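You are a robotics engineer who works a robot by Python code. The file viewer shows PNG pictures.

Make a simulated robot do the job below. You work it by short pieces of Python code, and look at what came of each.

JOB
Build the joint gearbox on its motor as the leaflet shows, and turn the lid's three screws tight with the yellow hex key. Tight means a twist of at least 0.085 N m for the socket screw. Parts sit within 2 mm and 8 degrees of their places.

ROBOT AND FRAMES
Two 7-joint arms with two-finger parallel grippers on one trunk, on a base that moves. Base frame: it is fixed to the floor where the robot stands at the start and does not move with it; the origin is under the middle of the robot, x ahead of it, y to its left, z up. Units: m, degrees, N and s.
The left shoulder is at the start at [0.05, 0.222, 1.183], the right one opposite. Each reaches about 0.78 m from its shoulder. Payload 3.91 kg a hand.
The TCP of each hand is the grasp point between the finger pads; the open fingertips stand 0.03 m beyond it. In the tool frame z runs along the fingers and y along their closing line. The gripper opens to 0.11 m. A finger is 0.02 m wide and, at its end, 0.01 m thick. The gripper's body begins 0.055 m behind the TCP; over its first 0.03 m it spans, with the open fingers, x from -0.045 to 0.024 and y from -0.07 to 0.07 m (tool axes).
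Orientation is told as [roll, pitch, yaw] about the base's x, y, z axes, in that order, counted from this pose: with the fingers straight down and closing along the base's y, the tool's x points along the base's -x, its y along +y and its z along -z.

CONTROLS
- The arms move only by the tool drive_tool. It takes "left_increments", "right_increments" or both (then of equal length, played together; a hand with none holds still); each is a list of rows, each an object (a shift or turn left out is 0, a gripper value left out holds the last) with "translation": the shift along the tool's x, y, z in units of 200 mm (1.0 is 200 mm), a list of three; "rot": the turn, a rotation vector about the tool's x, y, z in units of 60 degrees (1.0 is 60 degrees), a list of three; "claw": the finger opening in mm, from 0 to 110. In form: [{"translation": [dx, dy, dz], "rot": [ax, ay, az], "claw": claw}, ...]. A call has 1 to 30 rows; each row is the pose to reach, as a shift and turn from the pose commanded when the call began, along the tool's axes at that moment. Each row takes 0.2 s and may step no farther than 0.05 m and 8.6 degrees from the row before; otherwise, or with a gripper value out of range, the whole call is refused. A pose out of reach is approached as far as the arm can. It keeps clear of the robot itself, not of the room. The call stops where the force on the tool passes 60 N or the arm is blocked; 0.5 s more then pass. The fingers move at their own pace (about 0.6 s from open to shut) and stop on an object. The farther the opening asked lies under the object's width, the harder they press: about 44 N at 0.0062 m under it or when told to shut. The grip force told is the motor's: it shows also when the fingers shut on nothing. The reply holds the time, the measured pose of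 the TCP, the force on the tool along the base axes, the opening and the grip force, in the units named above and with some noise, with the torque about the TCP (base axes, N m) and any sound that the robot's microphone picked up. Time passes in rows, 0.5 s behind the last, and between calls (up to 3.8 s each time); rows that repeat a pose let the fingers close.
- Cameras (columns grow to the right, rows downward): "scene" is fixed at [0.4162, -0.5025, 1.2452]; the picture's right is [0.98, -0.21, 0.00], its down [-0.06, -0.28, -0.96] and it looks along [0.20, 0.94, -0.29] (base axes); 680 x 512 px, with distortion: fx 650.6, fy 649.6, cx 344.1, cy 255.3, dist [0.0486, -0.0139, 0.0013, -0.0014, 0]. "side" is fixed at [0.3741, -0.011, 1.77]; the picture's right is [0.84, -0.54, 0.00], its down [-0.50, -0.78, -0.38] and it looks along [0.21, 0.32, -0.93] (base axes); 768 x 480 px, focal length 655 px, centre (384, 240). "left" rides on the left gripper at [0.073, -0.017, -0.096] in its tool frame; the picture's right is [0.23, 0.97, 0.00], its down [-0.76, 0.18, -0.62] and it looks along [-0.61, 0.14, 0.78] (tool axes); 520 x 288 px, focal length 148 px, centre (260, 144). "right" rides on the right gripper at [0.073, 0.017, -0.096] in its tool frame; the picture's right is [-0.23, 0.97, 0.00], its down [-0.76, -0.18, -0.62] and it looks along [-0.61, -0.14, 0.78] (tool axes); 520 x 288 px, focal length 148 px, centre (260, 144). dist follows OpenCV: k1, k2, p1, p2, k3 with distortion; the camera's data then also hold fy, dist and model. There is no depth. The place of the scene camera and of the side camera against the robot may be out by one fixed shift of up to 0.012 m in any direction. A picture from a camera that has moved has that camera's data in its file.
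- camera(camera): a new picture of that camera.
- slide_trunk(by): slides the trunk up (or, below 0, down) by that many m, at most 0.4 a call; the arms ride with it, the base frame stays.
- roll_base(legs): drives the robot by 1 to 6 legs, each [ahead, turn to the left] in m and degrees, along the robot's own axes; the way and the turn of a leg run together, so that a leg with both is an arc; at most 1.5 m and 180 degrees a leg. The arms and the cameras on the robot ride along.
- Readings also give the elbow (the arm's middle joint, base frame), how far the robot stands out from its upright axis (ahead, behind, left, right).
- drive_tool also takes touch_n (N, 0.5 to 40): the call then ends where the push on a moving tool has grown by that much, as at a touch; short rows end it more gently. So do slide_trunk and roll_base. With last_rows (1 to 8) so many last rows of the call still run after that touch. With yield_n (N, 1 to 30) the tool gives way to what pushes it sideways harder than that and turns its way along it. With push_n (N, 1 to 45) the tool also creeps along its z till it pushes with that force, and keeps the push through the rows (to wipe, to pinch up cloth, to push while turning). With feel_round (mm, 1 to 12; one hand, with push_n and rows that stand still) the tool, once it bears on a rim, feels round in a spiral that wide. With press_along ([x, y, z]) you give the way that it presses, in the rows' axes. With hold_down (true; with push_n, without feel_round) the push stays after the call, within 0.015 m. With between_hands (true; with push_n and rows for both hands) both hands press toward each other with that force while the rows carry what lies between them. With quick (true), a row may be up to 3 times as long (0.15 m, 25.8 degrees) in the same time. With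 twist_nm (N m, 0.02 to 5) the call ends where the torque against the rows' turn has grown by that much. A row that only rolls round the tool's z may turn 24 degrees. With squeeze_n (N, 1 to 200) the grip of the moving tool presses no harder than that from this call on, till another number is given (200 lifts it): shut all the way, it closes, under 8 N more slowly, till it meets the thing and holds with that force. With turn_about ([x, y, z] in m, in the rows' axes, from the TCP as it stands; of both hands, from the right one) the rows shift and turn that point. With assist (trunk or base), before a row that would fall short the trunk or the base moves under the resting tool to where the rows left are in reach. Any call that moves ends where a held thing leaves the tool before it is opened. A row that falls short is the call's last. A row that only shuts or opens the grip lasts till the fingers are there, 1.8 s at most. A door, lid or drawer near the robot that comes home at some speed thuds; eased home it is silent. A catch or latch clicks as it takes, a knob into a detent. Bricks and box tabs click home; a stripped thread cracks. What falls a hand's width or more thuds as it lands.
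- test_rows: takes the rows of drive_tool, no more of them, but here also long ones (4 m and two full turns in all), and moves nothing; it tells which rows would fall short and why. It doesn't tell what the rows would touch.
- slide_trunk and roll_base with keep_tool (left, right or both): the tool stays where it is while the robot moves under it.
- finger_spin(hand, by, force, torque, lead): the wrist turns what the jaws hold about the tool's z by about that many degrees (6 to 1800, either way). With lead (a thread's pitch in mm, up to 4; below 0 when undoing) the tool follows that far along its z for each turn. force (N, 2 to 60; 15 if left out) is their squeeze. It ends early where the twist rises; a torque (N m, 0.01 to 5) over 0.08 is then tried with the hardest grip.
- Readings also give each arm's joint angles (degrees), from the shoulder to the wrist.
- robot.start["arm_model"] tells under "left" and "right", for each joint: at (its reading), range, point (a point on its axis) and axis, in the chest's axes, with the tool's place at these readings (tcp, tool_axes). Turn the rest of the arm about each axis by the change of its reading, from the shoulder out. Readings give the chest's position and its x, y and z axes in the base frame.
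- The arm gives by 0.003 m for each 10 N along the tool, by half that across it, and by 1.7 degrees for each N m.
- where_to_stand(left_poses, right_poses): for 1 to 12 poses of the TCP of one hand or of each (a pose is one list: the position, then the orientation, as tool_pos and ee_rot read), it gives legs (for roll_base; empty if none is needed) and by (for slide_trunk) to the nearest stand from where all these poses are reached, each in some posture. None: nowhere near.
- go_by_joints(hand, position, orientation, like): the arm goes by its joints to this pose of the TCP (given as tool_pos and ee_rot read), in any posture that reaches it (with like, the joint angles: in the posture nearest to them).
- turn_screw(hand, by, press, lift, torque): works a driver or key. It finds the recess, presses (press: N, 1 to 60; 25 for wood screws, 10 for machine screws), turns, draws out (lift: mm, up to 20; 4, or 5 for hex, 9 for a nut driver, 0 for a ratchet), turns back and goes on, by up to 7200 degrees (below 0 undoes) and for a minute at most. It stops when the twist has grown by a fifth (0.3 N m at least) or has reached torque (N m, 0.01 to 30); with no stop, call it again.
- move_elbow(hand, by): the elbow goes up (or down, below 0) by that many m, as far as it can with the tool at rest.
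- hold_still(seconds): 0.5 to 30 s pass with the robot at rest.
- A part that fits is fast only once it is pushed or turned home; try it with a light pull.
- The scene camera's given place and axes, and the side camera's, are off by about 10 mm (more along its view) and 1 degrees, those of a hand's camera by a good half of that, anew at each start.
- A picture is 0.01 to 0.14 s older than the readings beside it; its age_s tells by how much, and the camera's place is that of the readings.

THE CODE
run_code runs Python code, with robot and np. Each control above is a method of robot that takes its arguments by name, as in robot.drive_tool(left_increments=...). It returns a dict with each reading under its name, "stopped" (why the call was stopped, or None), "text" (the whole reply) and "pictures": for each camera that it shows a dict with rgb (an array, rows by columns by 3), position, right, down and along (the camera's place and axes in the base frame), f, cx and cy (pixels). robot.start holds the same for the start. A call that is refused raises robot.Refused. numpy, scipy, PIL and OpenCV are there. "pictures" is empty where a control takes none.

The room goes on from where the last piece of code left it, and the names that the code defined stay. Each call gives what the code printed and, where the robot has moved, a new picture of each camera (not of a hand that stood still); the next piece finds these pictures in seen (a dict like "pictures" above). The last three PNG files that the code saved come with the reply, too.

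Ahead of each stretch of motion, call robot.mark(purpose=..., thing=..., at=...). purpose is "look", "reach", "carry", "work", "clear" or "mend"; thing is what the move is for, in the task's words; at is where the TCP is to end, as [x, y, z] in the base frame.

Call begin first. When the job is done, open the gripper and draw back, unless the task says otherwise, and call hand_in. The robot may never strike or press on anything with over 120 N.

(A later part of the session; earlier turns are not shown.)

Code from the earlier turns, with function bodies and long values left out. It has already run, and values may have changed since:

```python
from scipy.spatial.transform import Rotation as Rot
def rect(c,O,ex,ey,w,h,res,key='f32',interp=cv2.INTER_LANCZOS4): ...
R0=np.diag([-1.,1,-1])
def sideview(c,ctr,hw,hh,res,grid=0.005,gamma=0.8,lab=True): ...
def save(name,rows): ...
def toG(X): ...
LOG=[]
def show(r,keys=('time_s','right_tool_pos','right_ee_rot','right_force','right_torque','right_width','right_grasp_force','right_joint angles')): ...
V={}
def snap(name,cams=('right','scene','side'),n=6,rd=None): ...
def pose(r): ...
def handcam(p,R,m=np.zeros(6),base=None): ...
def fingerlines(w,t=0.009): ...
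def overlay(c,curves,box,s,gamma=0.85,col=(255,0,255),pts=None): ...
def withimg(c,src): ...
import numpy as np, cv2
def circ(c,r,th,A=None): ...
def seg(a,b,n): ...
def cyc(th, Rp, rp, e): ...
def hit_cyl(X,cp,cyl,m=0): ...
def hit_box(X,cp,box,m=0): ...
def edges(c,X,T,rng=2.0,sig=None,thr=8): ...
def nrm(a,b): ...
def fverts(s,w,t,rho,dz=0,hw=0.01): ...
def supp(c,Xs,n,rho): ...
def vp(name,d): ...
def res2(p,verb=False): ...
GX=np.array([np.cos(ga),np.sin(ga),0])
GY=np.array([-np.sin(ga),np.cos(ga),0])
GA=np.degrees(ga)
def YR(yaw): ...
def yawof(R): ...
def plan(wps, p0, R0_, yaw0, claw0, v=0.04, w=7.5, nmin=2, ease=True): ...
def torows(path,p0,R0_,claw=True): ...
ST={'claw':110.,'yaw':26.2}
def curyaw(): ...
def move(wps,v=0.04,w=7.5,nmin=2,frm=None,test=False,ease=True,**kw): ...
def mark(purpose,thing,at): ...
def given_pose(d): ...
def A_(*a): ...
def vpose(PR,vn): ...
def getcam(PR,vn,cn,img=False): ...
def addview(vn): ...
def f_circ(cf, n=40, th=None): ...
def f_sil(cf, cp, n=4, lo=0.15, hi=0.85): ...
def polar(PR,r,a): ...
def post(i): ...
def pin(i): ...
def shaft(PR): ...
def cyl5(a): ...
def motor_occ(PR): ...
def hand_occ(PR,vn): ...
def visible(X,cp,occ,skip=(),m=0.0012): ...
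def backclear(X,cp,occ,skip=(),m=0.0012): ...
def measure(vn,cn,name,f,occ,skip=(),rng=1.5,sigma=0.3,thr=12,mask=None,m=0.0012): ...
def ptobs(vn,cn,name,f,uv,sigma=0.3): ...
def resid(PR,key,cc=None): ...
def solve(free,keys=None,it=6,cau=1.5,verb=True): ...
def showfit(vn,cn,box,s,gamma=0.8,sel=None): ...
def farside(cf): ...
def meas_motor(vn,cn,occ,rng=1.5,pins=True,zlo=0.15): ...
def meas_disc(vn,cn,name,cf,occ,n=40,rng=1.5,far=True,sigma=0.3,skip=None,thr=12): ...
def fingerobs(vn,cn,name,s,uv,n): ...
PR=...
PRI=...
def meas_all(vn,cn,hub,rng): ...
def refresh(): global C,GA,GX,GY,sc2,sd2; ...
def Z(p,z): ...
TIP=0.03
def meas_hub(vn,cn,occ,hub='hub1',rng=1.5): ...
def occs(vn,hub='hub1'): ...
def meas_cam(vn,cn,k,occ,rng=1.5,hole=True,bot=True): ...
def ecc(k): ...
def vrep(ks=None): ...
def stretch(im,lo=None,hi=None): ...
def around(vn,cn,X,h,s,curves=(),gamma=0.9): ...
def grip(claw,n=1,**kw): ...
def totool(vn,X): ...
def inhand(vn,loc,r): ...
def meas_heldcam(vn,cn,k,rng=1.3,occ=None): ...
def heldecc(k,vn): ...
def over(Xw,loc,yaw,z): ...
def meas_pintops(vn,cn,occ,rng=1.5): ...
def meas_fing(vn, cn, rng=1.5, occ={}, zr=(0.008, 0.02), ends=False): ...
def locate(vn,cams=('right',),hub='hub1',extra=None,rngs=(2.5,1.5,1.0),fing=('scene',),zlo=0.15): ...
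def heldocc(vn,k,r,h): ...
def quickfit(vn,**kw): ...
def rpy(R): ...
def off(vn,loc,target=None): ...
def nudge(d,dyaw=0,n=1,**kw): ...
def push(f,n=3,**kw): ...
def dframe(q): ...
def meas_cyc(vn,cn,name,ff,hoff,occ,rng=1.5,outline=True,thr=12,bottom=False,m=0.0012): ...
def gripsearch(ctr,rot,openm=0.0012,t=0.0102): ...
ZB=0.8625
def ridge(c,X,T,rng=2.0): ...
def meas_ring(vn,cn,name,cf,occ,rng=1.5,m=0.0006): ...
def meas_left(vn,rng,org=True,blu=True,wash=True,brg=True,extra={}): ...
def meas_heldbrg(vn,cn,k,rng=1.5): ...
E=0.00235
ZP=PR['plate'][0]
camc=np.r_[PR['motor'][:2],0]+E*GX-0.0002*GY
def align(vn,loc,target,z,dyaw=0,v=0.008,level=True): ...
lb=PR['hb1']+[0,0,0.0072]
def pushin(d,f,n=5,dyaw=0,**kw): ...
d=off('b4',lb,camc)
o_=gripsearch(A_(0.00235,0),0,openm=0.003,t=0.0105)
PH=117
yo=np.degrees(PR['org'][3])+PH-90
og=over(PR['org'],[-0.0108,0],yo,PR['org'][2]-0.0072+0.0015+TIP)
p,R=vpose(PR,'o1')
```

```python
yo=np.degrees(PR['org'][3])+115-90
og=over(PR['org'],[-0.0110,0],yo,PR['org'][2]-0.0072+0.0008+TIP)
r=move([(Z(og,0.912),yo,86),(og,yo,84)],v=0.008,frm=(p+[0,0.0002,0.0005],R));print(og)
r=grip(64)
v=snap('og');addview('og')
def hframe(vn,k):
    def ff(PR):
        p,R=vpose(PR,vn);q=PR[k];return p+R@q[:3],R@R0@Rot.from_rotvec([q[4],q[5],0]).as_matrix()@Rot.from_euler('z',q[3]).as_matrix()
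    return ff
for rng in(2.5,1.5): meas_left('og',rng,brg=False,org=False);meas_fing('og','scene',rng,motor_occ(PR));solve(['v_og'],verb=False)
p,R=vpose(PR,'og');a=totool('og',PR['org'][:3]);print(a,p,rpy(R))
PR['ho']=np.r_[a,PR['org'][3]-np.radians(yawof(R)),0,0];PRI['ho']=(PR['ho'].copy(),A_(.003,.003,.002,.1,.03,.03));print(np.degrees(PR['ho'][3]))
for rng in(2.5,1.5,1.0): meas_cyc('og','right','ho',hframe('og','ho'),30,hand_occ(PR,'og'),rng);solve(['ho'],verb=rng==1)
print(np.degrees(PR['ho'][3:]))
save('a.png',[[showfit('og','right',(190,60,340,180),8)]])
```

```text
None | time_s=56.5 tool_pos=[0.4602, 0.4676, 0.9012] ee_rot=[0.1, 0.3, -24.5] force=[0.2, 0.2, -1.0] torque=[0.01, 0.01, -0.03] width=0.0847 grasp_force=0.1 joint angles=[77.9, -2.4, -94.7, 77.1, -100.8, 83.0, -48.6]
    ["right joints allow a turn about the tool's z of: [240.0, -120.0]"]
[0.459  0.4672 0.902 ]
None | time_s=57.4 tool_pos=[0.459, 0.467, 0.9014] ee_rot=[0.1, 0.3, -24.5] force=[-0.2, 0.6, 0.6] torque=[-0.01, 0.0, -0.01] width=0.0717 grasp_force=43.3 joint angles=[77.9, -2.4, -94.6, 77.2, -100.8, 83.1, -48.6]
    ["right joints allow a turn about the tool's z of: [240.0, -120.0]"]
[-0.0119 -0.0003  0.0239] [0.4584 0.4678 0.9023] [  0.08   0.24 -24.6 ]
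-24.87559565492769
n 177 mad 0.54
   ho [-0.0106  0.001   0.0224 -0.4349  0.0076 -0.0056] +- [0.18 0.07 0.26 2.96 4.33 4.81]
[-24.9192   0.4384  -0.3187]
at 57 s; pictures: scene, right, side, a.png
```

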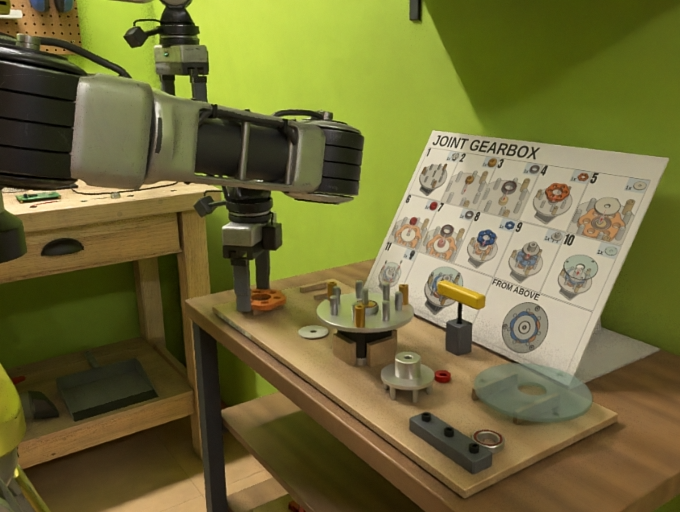

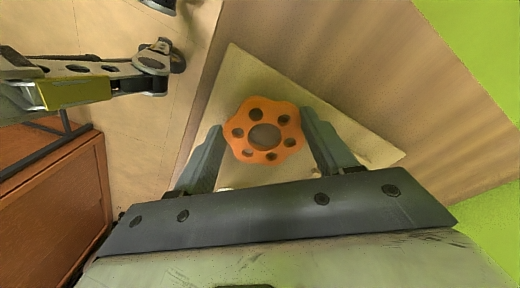

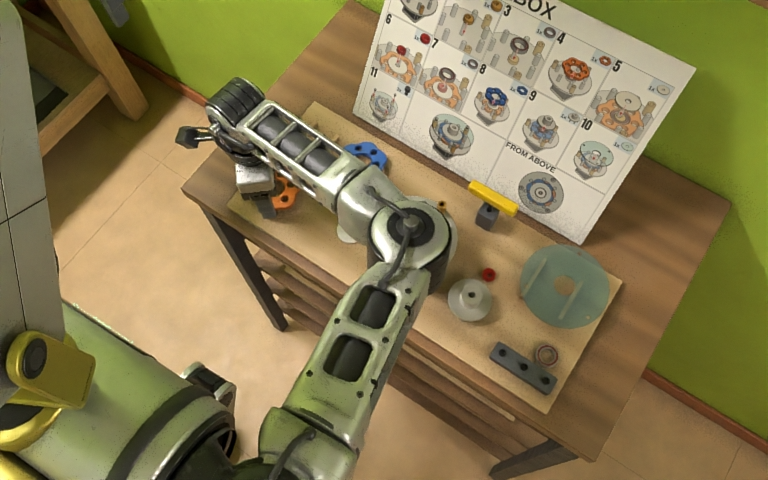

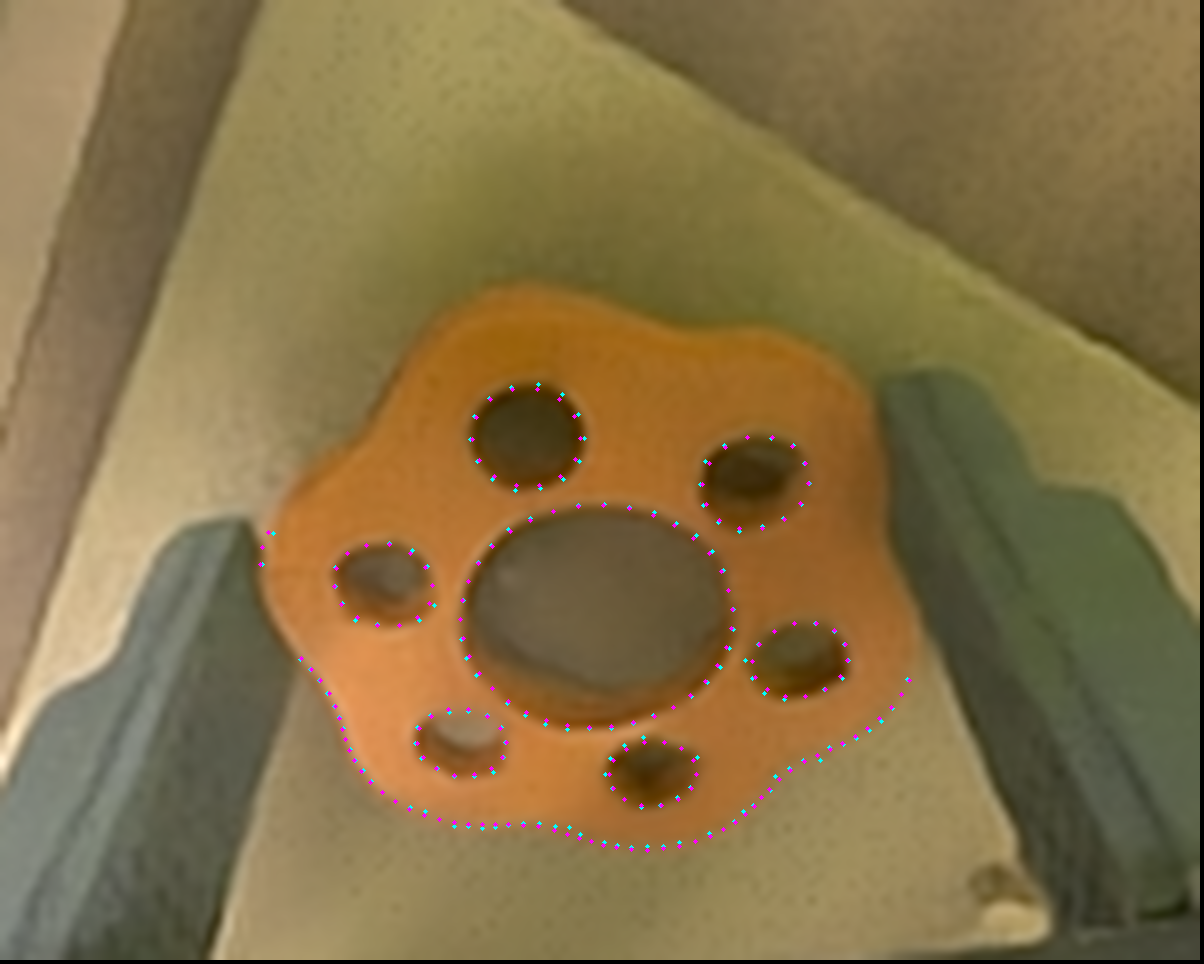

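```python
def discoff(vn,k,target,ang):
    c,A=hframe(vn,k)(PR);b=c-A[:,2]*PR['dd'][6];d=b-target;a=(np.degrees(np.arctan2(A[1,0],A[0,0]))-GA-ang+30)%60-30
    print('disc offset G (mm)',round(d@GX*1e3,2),round(d@GY*1e3,2),'bottom z',round(b[2],4),'angle',round(a,2),'tilt G',np.degrees([A[:,2]@GX,A[:,2]@GY]).round(2),'rpy',rpy(vpose(PR,vn)[1]));return d,a
def discocc(vn,k):
    def f(PR):
        c,A=hframe(vn,k)(PR);return {k:(c[0],c[1],0.040,c[2]-0.0075,c[2])}
    return f
lo_=PR['ho'][:3]+[0,0,0.0072];yp=GA-np.degrees(PR['ho'][3]);print(yp)
t=over(camc,lo_,yp,0.9555+lo_[2])
mark('carry','orange disc',t)
r=move([(Z(p,0.935),-25),(Z(0.72*p+0.28*t,0.995),-31),(Z(0.12*p+0.88*t,1.0),-40),(t,yp)],v=0.03,frm=(p,R));print(t)
p,R=quickfit('o2',extra=discocc('o2','ho'))
for rng in(1.5,1.0): meas_cyc('o2','right','ho',hframe('o2','ho'),30,hand_occ(PR,'o2'),rng);solve(['ho'],verb=rng==1)
d,a=discoff('o2','ho',camc,0)
save('a.png',[[showfit('o2','right',(180,20,350,180),7)]])
```

```text
-42.00694283750573
None | time_s=60.3 tool_pos=[0.5836, 0.2726, 0.9884] ee_rot=[0.0, -0.2, -41.8] force=[-1.5, -0.1, -0.1] torque=[0.02, -0.02, -0.01] width=0.0717 grasp_force=43.5 joint angles=[85.1, 39.0, -86.6, 104.8, -93.7, 91.5, -46.3]
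    ["right joints allow a turn about the tool's z of: [220.0, -120.0]"]
[0.5832 0.2716 0.9851]
o2 fit-reading [-0.57 -0.67  0.22] fit-given [-1.54  0.17  1.01] rot [ 0.09 -0.06  0.08]
n 349 mad 0.68
   ho [-0.0106  0.0009  0.0225 -0.435   0.0044 -0.0094] +- [0.13 0.05 0.18 2.13 2.99 3.23]
disc offset G (mm) -0.15 0.09 bottom z 0.9589 angle 0.29 tilt G [-0.63 -0.6 ] rpy [  0.02  -0.28 -41.71]
at 60 s; pictures: scene, right, side, a.png
```

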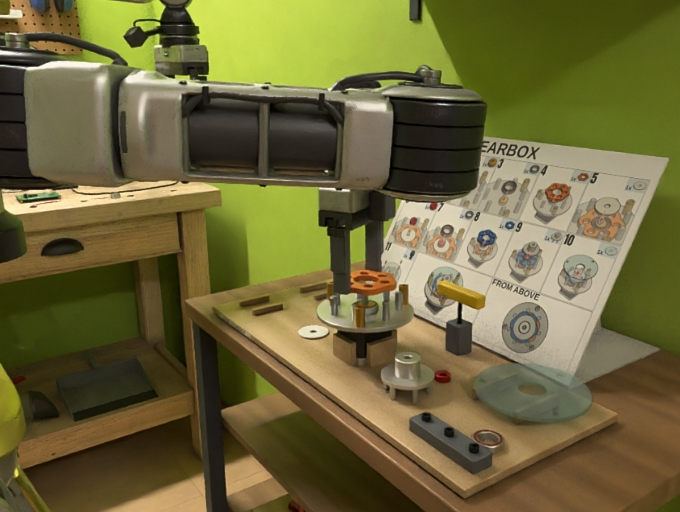

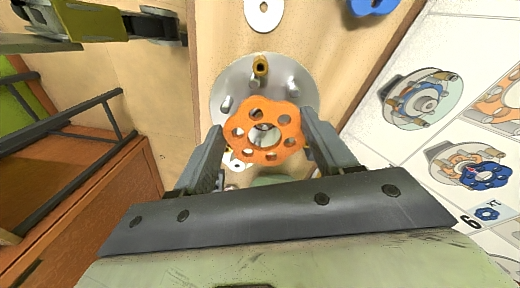

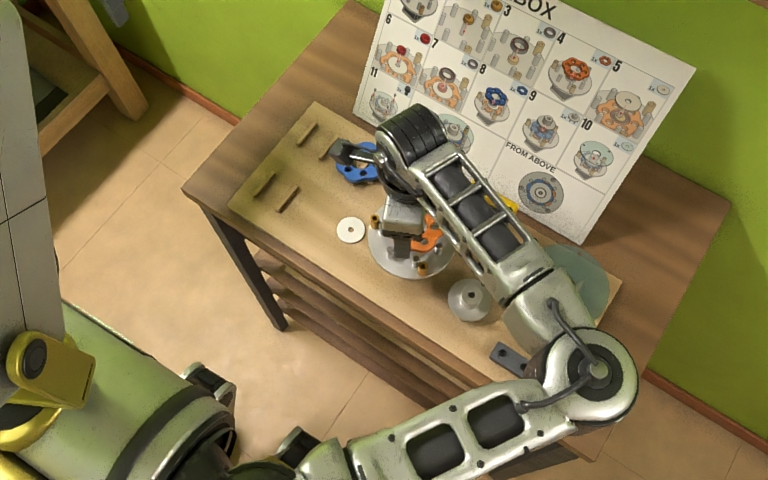

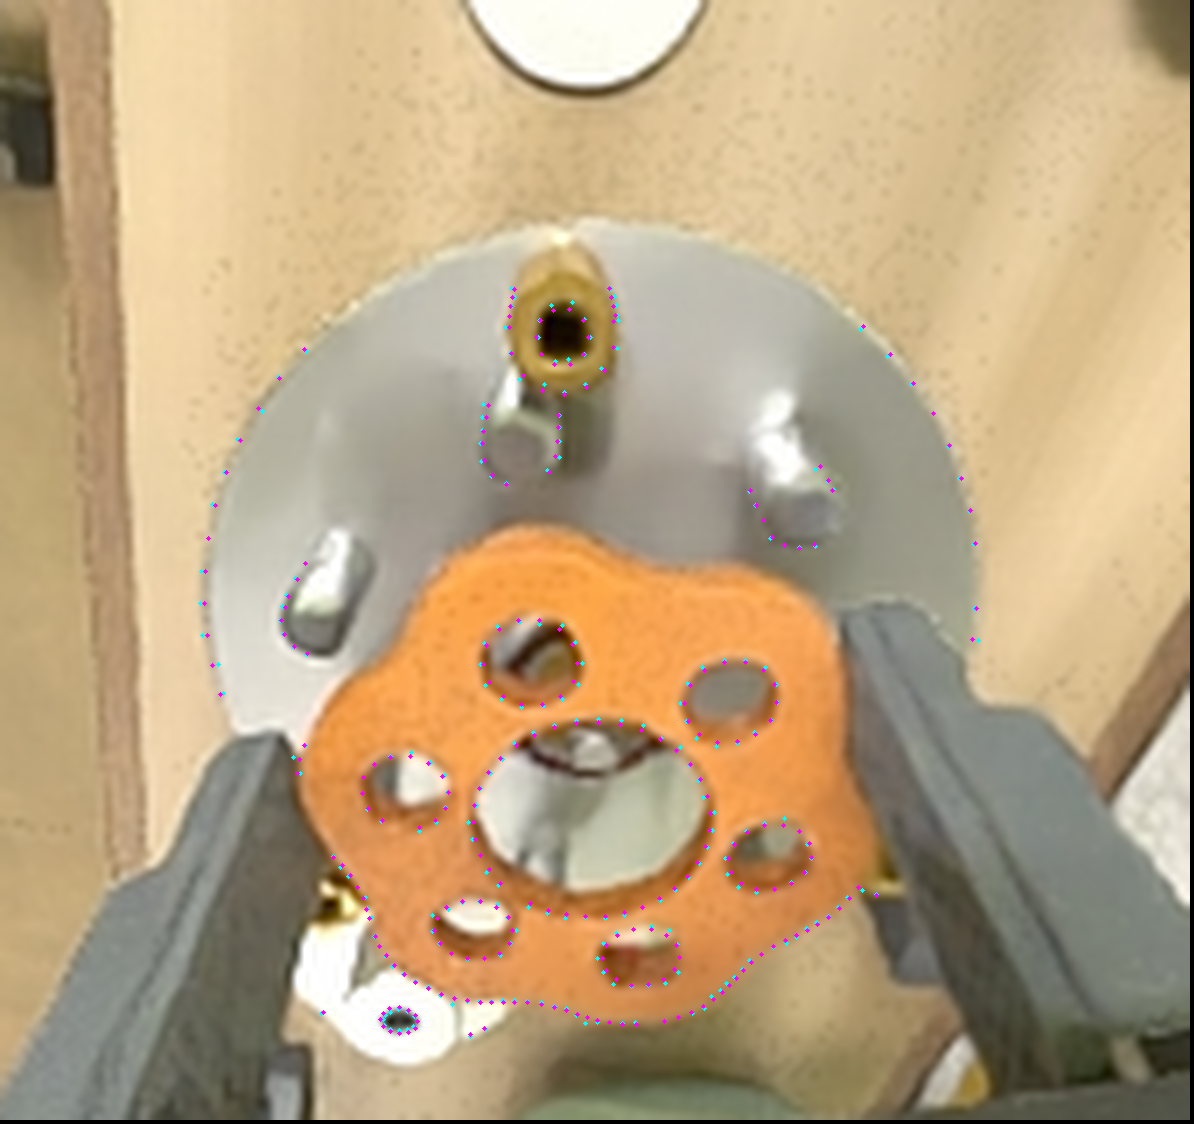

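```python
mark('work','orange disc',Z(p,ZP+lo_[2]))
r=pushin([0,0],5,n=13)
p,R=quickfit('o3',extra=discocc('o3','ho'))
PR['ho2']=PR['ho'].copy();PRI['ho2']=(PR['ho'].copy(),A_(.002,.002,.002,.05,.05,.05))
for rng in(1.5,1.0): meas_cyc('o3','right','ho2',hframe('o3','ho2'),30,occs('o3'),rng);solve(['ho2'],verb=rng==1)
d,a=discoff('o3','ho2',camc,0)
save('a.png',[[showfit('o3','right',(180,30,350,180),6)],[around('o3','scene',np.r_[PR['motor'][:2],0.93],50,8)]])
```

```text
None | time_s=63.2 tool_pos=[0.5827, 0.272, 0.9619] ee_rot=[0.0, -0.2, -41.8] force=[-0.2, 0.5, 0.0] torque=[-0.03, -0.07, 0.01] width=0.0717 grasp_force=43.7 joint angles=[82.3, 38.8, -88.2, 104.3, -96.6, 88.8, -46.6]
    ["right joints allow a turn about the tool's z of: [220.0, -120.0]"]
o3 fit-reading [ 0.25 -0.26 -0.56] fit-given [-1.4  -1.49  0.27] rot [ 0.02 -0.04  0.09]
n 171 mad 0.76
   ho2 [-0.0104  0.001   0.0223 -0.4366  0.0019 -0.0041] +- [0.18 0.06 0.25 2.81 3.67 4.08]
disc offset G (mm) -0.26 -0.21 bottom z 0.9318 angle 0.18 tilt G [-0.41 -0.13] rpy [ -0.17  -0.19 -41.73]
at 63 s; pictures: scene, right, side, a.png
```

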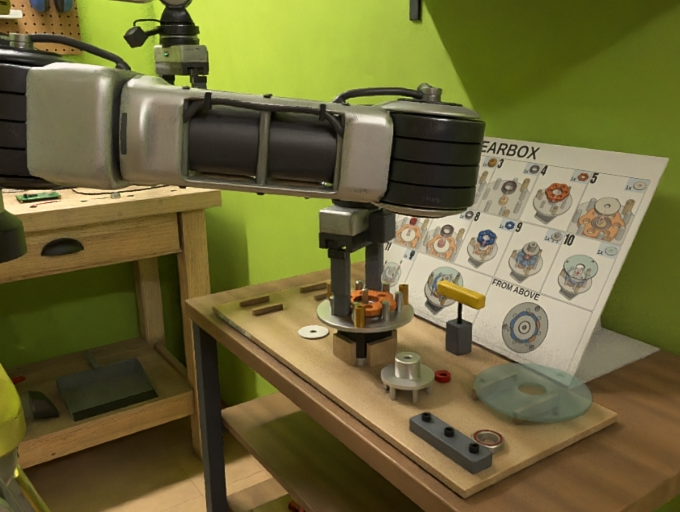

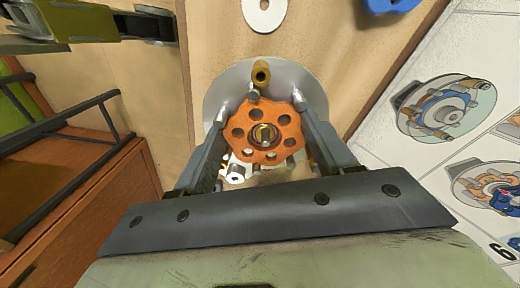

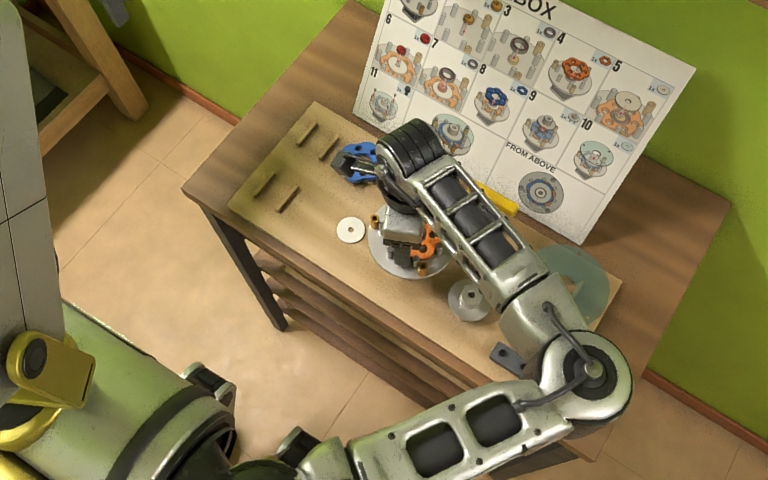

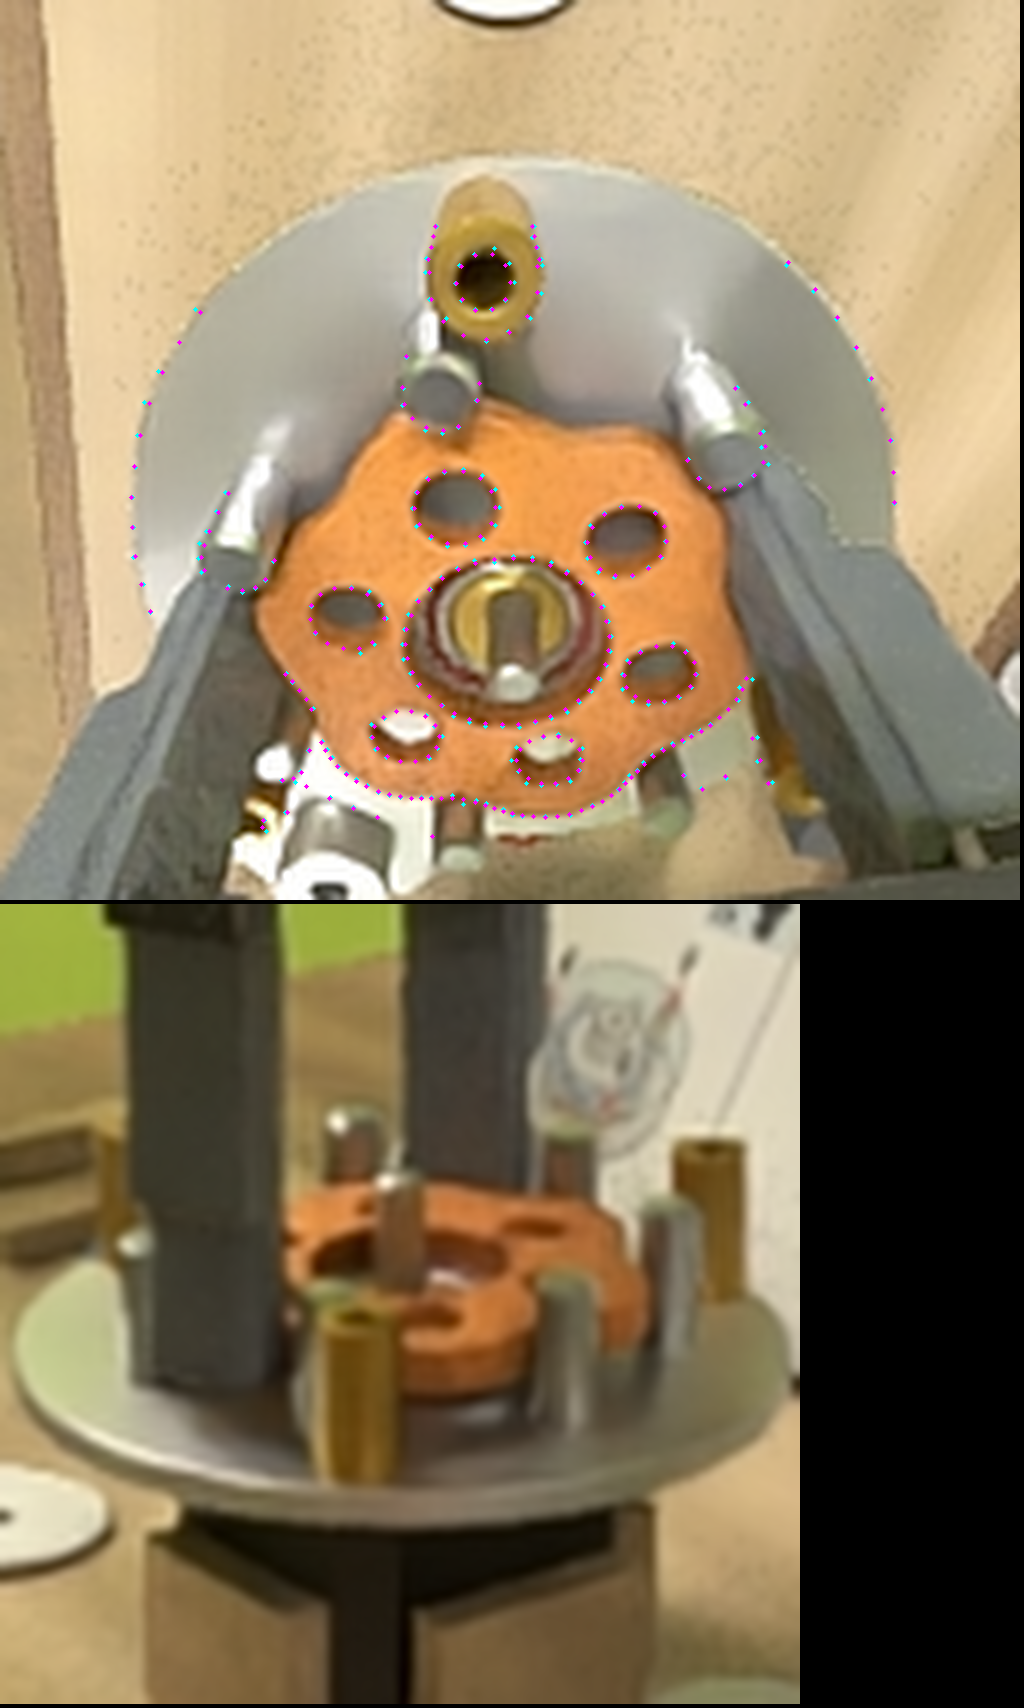

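```python
r=pushin([0,0],7,n=6)
p,R=quickfit('o4',extra=discocc('o4','ho2'))
PR['ho3']=PR['ho2'].copy();PRI['ho3']=(PR['ho2'].copy(),A_(.002,.002,.002,.05,.05,.05))
for rng in(1.5,1.0): meas_cyc('o4','right','ho3',hframe('o4','ho3'),30,occs('o4'),rng);solve(['ho3'],verb=rng==1)
d,a=discoff('o4','ho3',camc,0)
save('a.png',[[around('o4','right',np.r_[PR['motor'][:2],0.93],50,8),around('o4','scene',np.r_[PR['motor'][:2],0.93],40,8)]])
```

```text
None | time_s=64.7 tool_pos=[0.5819, 0.2721, 0.9549] ee_rot=[0.1, -0.1, -41.8] force=[-1.3, -1.5, 6.6] torque=[-0.03, 0.08, -0.01] width=0.0717 grasp_force=43.2 joint angles=[81.6, 38.7, -88.5, 103.9, -97.4, 88.1, -46.8]
    ["right joints allow a turn about the tool's z of: [220.0, -120.0]"]
o4 fit-reading [ 1.26 -0.04  0.09] fit-given [-2.46 -0.52  0.22] rot [ 0.07 -0.03  0.09]
n 165 mad 0.85
   ho3 [-0.0105  0.0011  0.0225 -0.4378 -0.0061 -0.0007] +- [0.19 0.07 0.26 3.07 3.89 4.25]
disc offset G (mm) -0.48 0.28 bottom z 0.9253 angle 0.15 tilt G [-0.35  0.25] rpy [ -0.02  -0.17 -41.7 ]
at 65 s; pictures: scene, right, side, a.png
```

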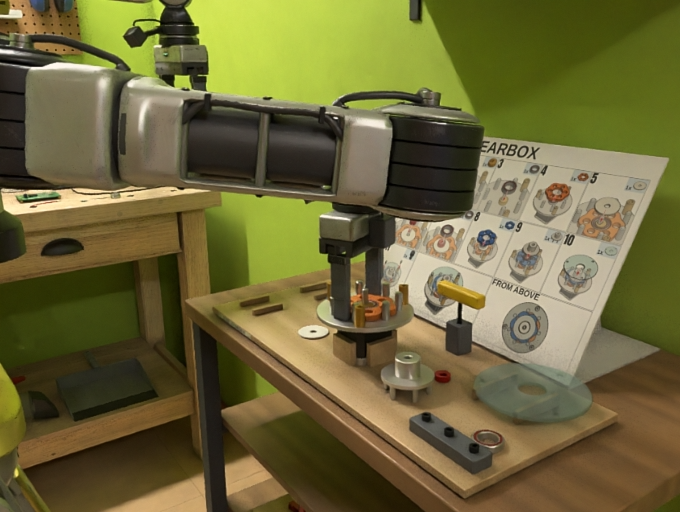

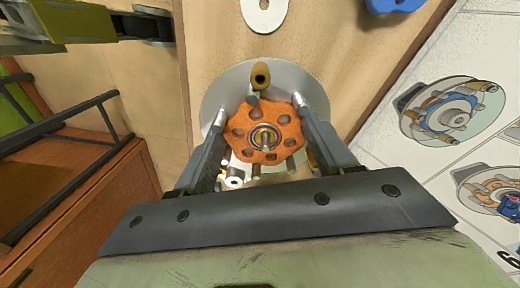

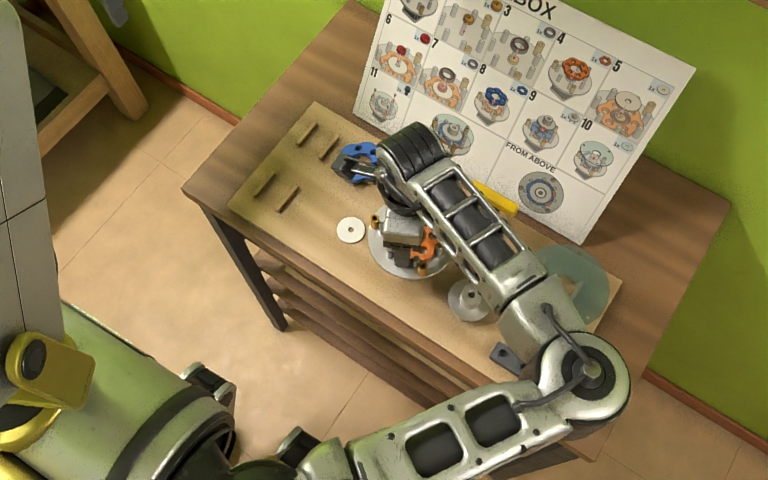

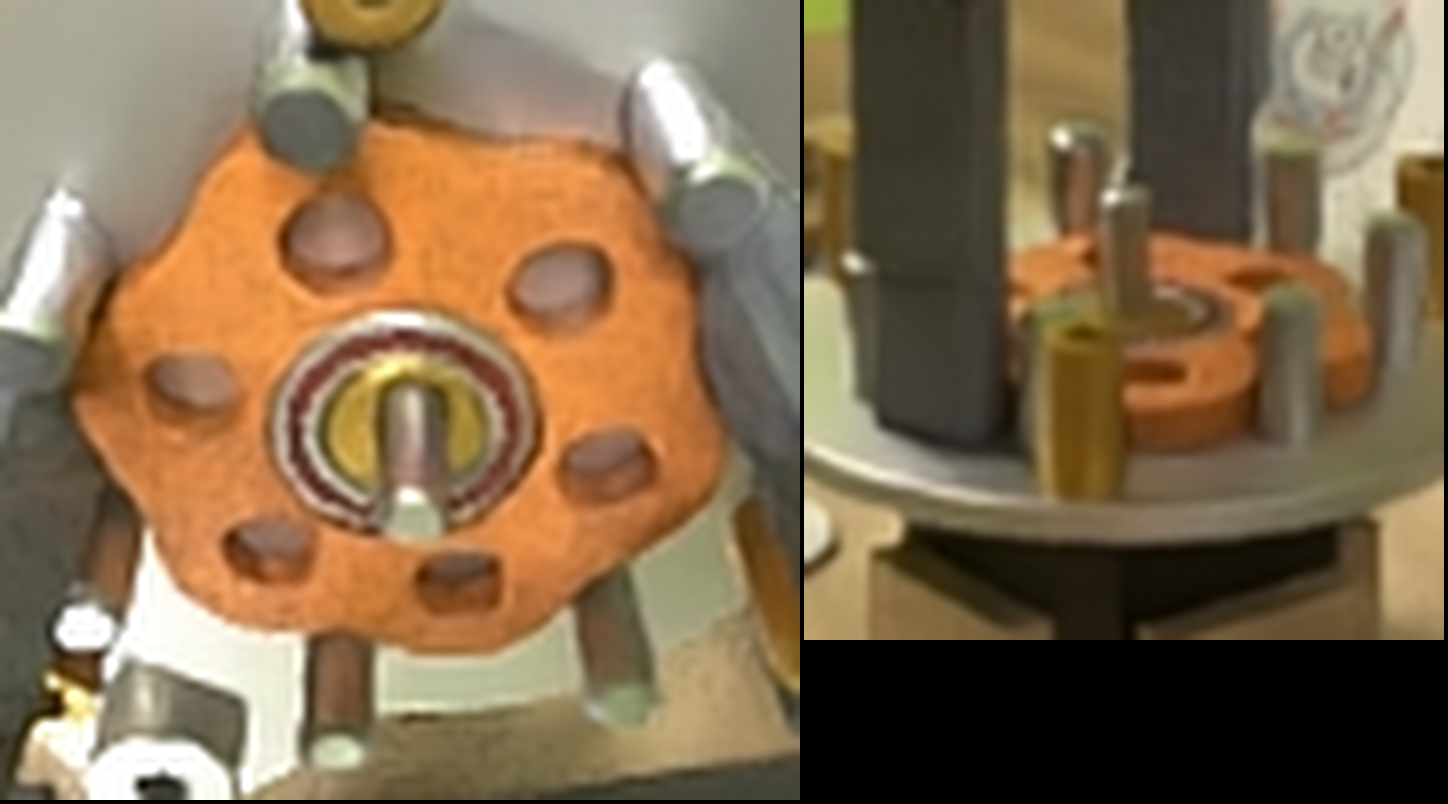

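```python
def toolview(vn,cn,ex,y0,hw,z0,z1,res=0.00015):
    c=getcam(PR,vn,cn,True);p,R=vpose(PR,vn);ex=np.array(ex,float);ey=np.cross([0,0,1.],ex)
    O=p+R@(-ex*hw+ey*y0+[0,0,z0]);w=int(2*hw/res);h=int((z1-z0)/res);im=rect(c,O,R@ex,R[:,2],w,h,res);im=(255*(im/255.)**0.7).astype(np.uint8).copy()
    for j in range(int(np.ceil(z0/0.01)),int(z1/0.01)+1):
        v=int(round((j*0.01-z0)/res));cv2.putText(im,str(j*10),(2,v+4),0,0.4,(0,0,255),1)
        for i in range(-int(hw/0.01),int(hw/0.01)+1): cv2.circle(im,(int(round((hw+i*0.01)/res)),v),2 if i else 3,(255,0,255),-1)
    return im
save('a.png',[[toolview('pre1','scene',[-1,0,0],0,0.06,-0.13,0.035,0.0002),toolview('c3','scene',[0,-1,0],0,0.08,-0.13,0.035,0.0002)]])
save('b.png',[[toolview('start','scene',[-1,0,0],0,0.06,-0.13,0.035,0.0002),toolview('b1g','scene',[-1,0,0],0,0.08,-0.13,0.035,0.0002)]])
```

```text
at 65 s; pictures: a.png, b.png
```

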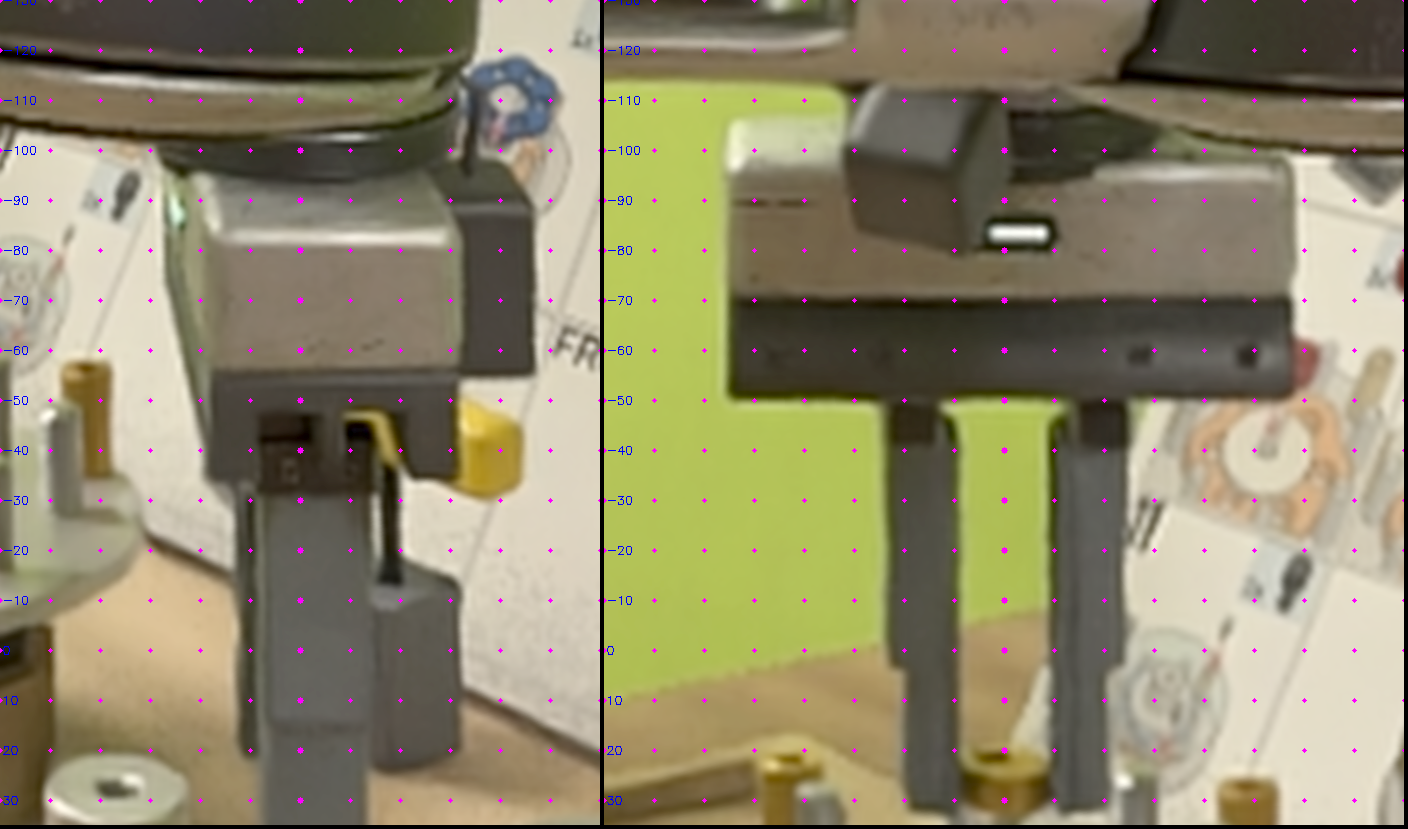

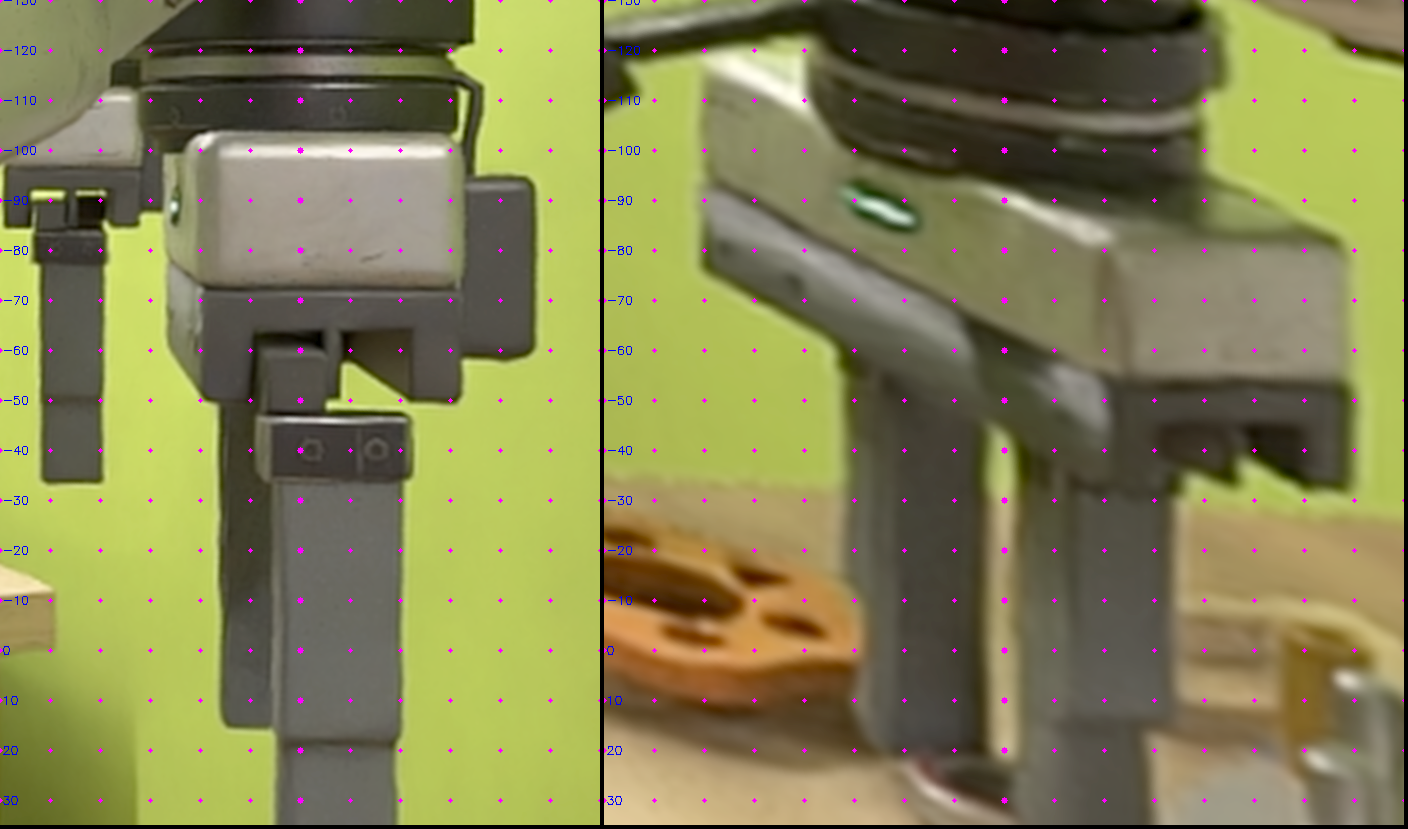

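```python
p,R=vpose(PR,'o4')
mark('clear','orange disc',Z(p,0.99))
r=grip(79)
wg=Z(PR['washer'],ZB+TIP+0.0005)
mark('reach','washer',wg)
r=move([(Z(p,0.982),-41.8),(Z(0.85*p+0.15*wg,0.993),-39,72),(Z(0.08*p+0.92*wg,0.975),-29,56),(Z(wg,0.94),-27,55),(Z(wg,0.908),-27,55)],v=0.024,frm=(p-[0,0,0.0015],R));print(wg)
v=snap('w1');addview('w1')
for rng in(2.5,1.5,1.0):
    meas_left('w1',rng,brg=False,org=False);meas_fing('w1','scene',rng,motor_occ(PR));solve(['v_w1'],verb=False)
vrep(['w1']);p,R=vpose(PR,'w1');print(p,rpy(R),totool('w1',PR['washer'][:3]))
save('a.png',[[showfit('w1','right',(200,0,520,190),4)],[around('w1','scene',np.r_[0.57,0.29,0.93],60,6)]])
```

```text
None | time_s=65.7 tool_pos=[0.5819, 0.2723, 0.955] ee_rot=[0.0, -0.2, -41.8] force=[-0.8, 0.1, -0.9] torque=[0.02, -0.02, 0.01] width=0.0791 grasp_force=0.1 joint angles=[81.6, 38.7, -88.5, 104.0, -97.4, 88.2, -46.6]
    ["right joints allow a turn about the tool's z of: [220.0, -120.0]"]
None | time_s=68.3 tool_pos=[0.5341, 0.3458, 0.9055] ee_rot=[0.1, -0.3, -27.4] force=[-0.3, 0.0, 0.1] torque=[-0.03, 0.01, 0.02] width=0.0552 grasp_force=0.1 joint angles=[77.2, 23.3, -92.4, 97.0, -102.9, 84.3, -51.8]
    ["right joints allow a turn about the tool's z of: [240.0, -120.0]"]
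[0.5337 0.3462 0.893 ]
w1 fit-reading [0.27 0.52 0.14] fit-given [-0.95 -0.81 -0.03] rot [-0.05  0.   -0.24]
[0.5344 0.3463 0.9056] [ -0.06  -0.39 -27.7 ] [ 0.0008 -0.0004  0.0408]
at 68 s; pictures: scene, right, side, a.png
```

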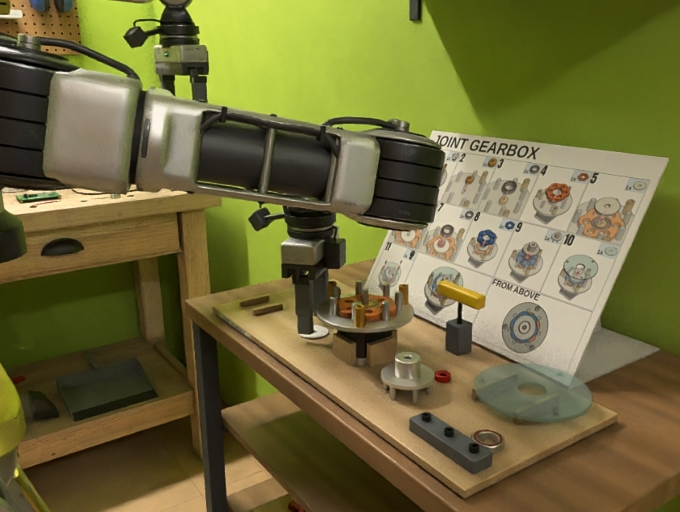

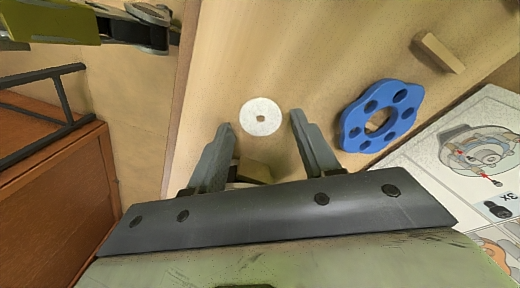

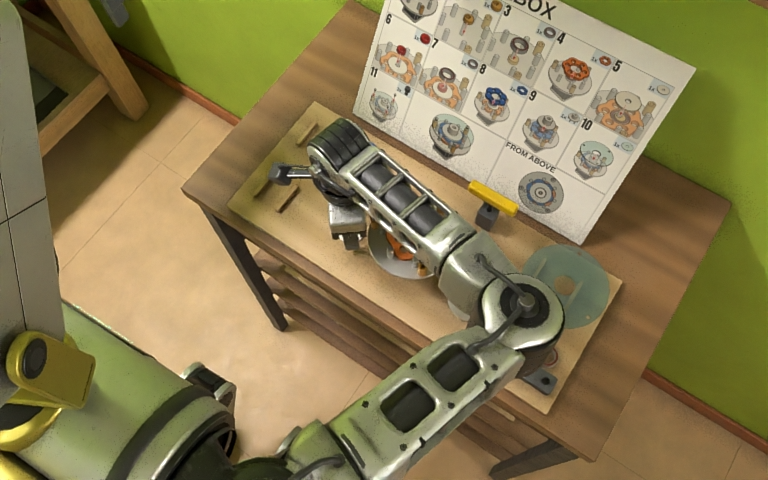

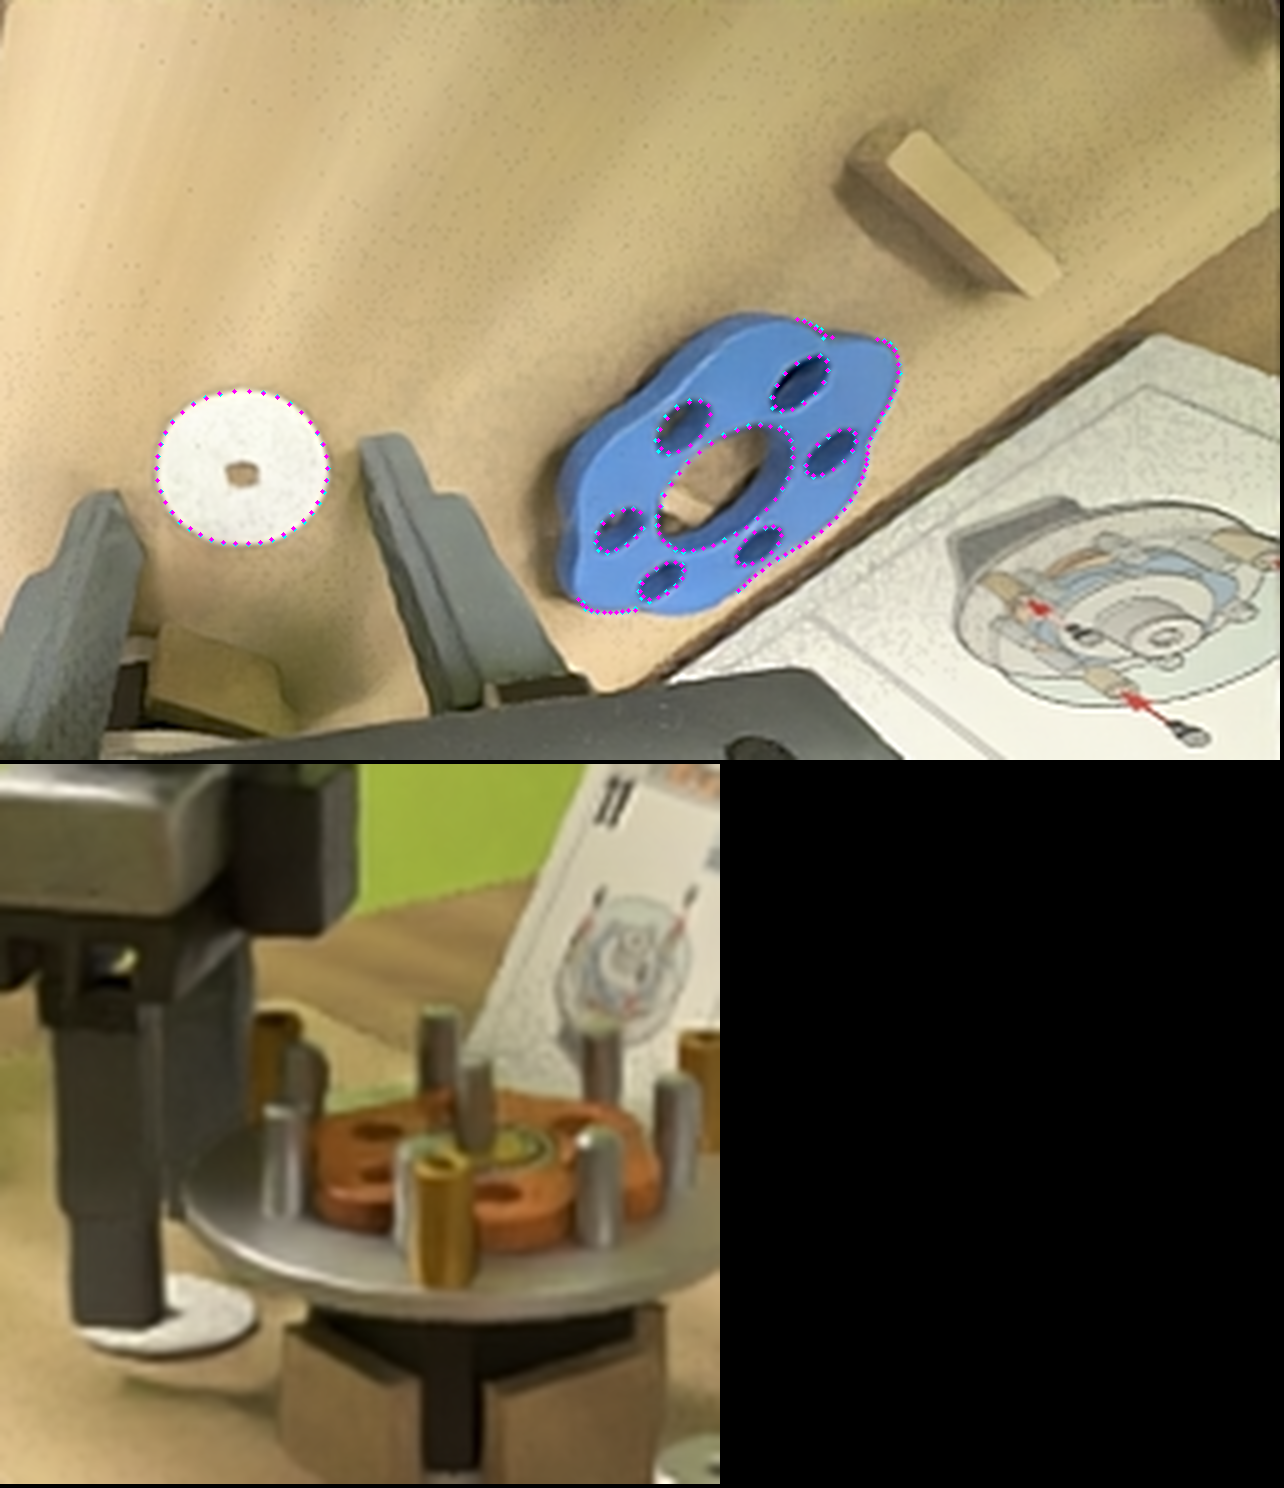

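```python
r=nudge([0,0,-0.008],n=2)
r=pushin([0,0],3,n=4)
zc=r['right_tool_pos'][2]
if r['right_force'][2]>1.2 or r.get('right_mean force',[0,0,0])[2]>1.2:
    r=robot.drive_tool(right_increments=[{'claw':34.}]*2,squeeze_n=20);LOG.append(r);ST['claw']=34;show(r)
v=snap('wg');addview('wg')
for rng in(2.5,1.5,1.0):
    meas_left('wg',rng,brg=False,org=False,wash=False);meas_fing('wg','scene',rng,motor_occ(PR));solve(['v_wg'],verb=False)
vrep(['wg']);p,R=vpose(PR,'wg');print(p,rpy(R),totool('wg',PR['washer'][:3]))
save('a.png',[[around('wg','right',PR['washer'][:3],40,9),around('wg','scene',np.r_[0.55,0.32,0.91],55,6)]])
```

```text
None | time_s=69.0 tool_pos=[0.5333, 0.3467, 0.8977] ee_rot=[0.0, -0.3, -27.4] force=[-0.6, 0.5, -0.2] torque=[0.03, 0.01, -0.01] width=0.0552 grasp_force=0.0 joint angles=[76.5, 23.2, -92.8, 96.5, -103.5, 83.6, -51.9]
    ["right joints allow a turn about the tool's z of: [240.0, -120.0]"]
None | time_s=70.1 tool_pos=[0.5331, 0.3452, 0.894] ee_rot=[0.1, -0.4, -27.4] force=[0.0, 0.1, -0.4] torque=[-0.01, -0.02, 0.0] width=0.0552 grasp_force=0.0 joint angles=[76.0, 23.1, -93.1, 96.2, -104.0, 83.1, -52.0]
    ["right joints allow a turn about the tool's z of: [240.0, -120.0]"]
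wg fit-reading [1.62 0.82 0.15] fit-given [-0.87 -1.11  1.66] rot [-0.2   0.05 -0.2 ]
[0.5347 0.346  0.8941] [ -0.18  -0.28 -27.61] [ 0.0011 -0.0003  0.0293]
at 70 s; pictures: scene, right, side, a.png
```

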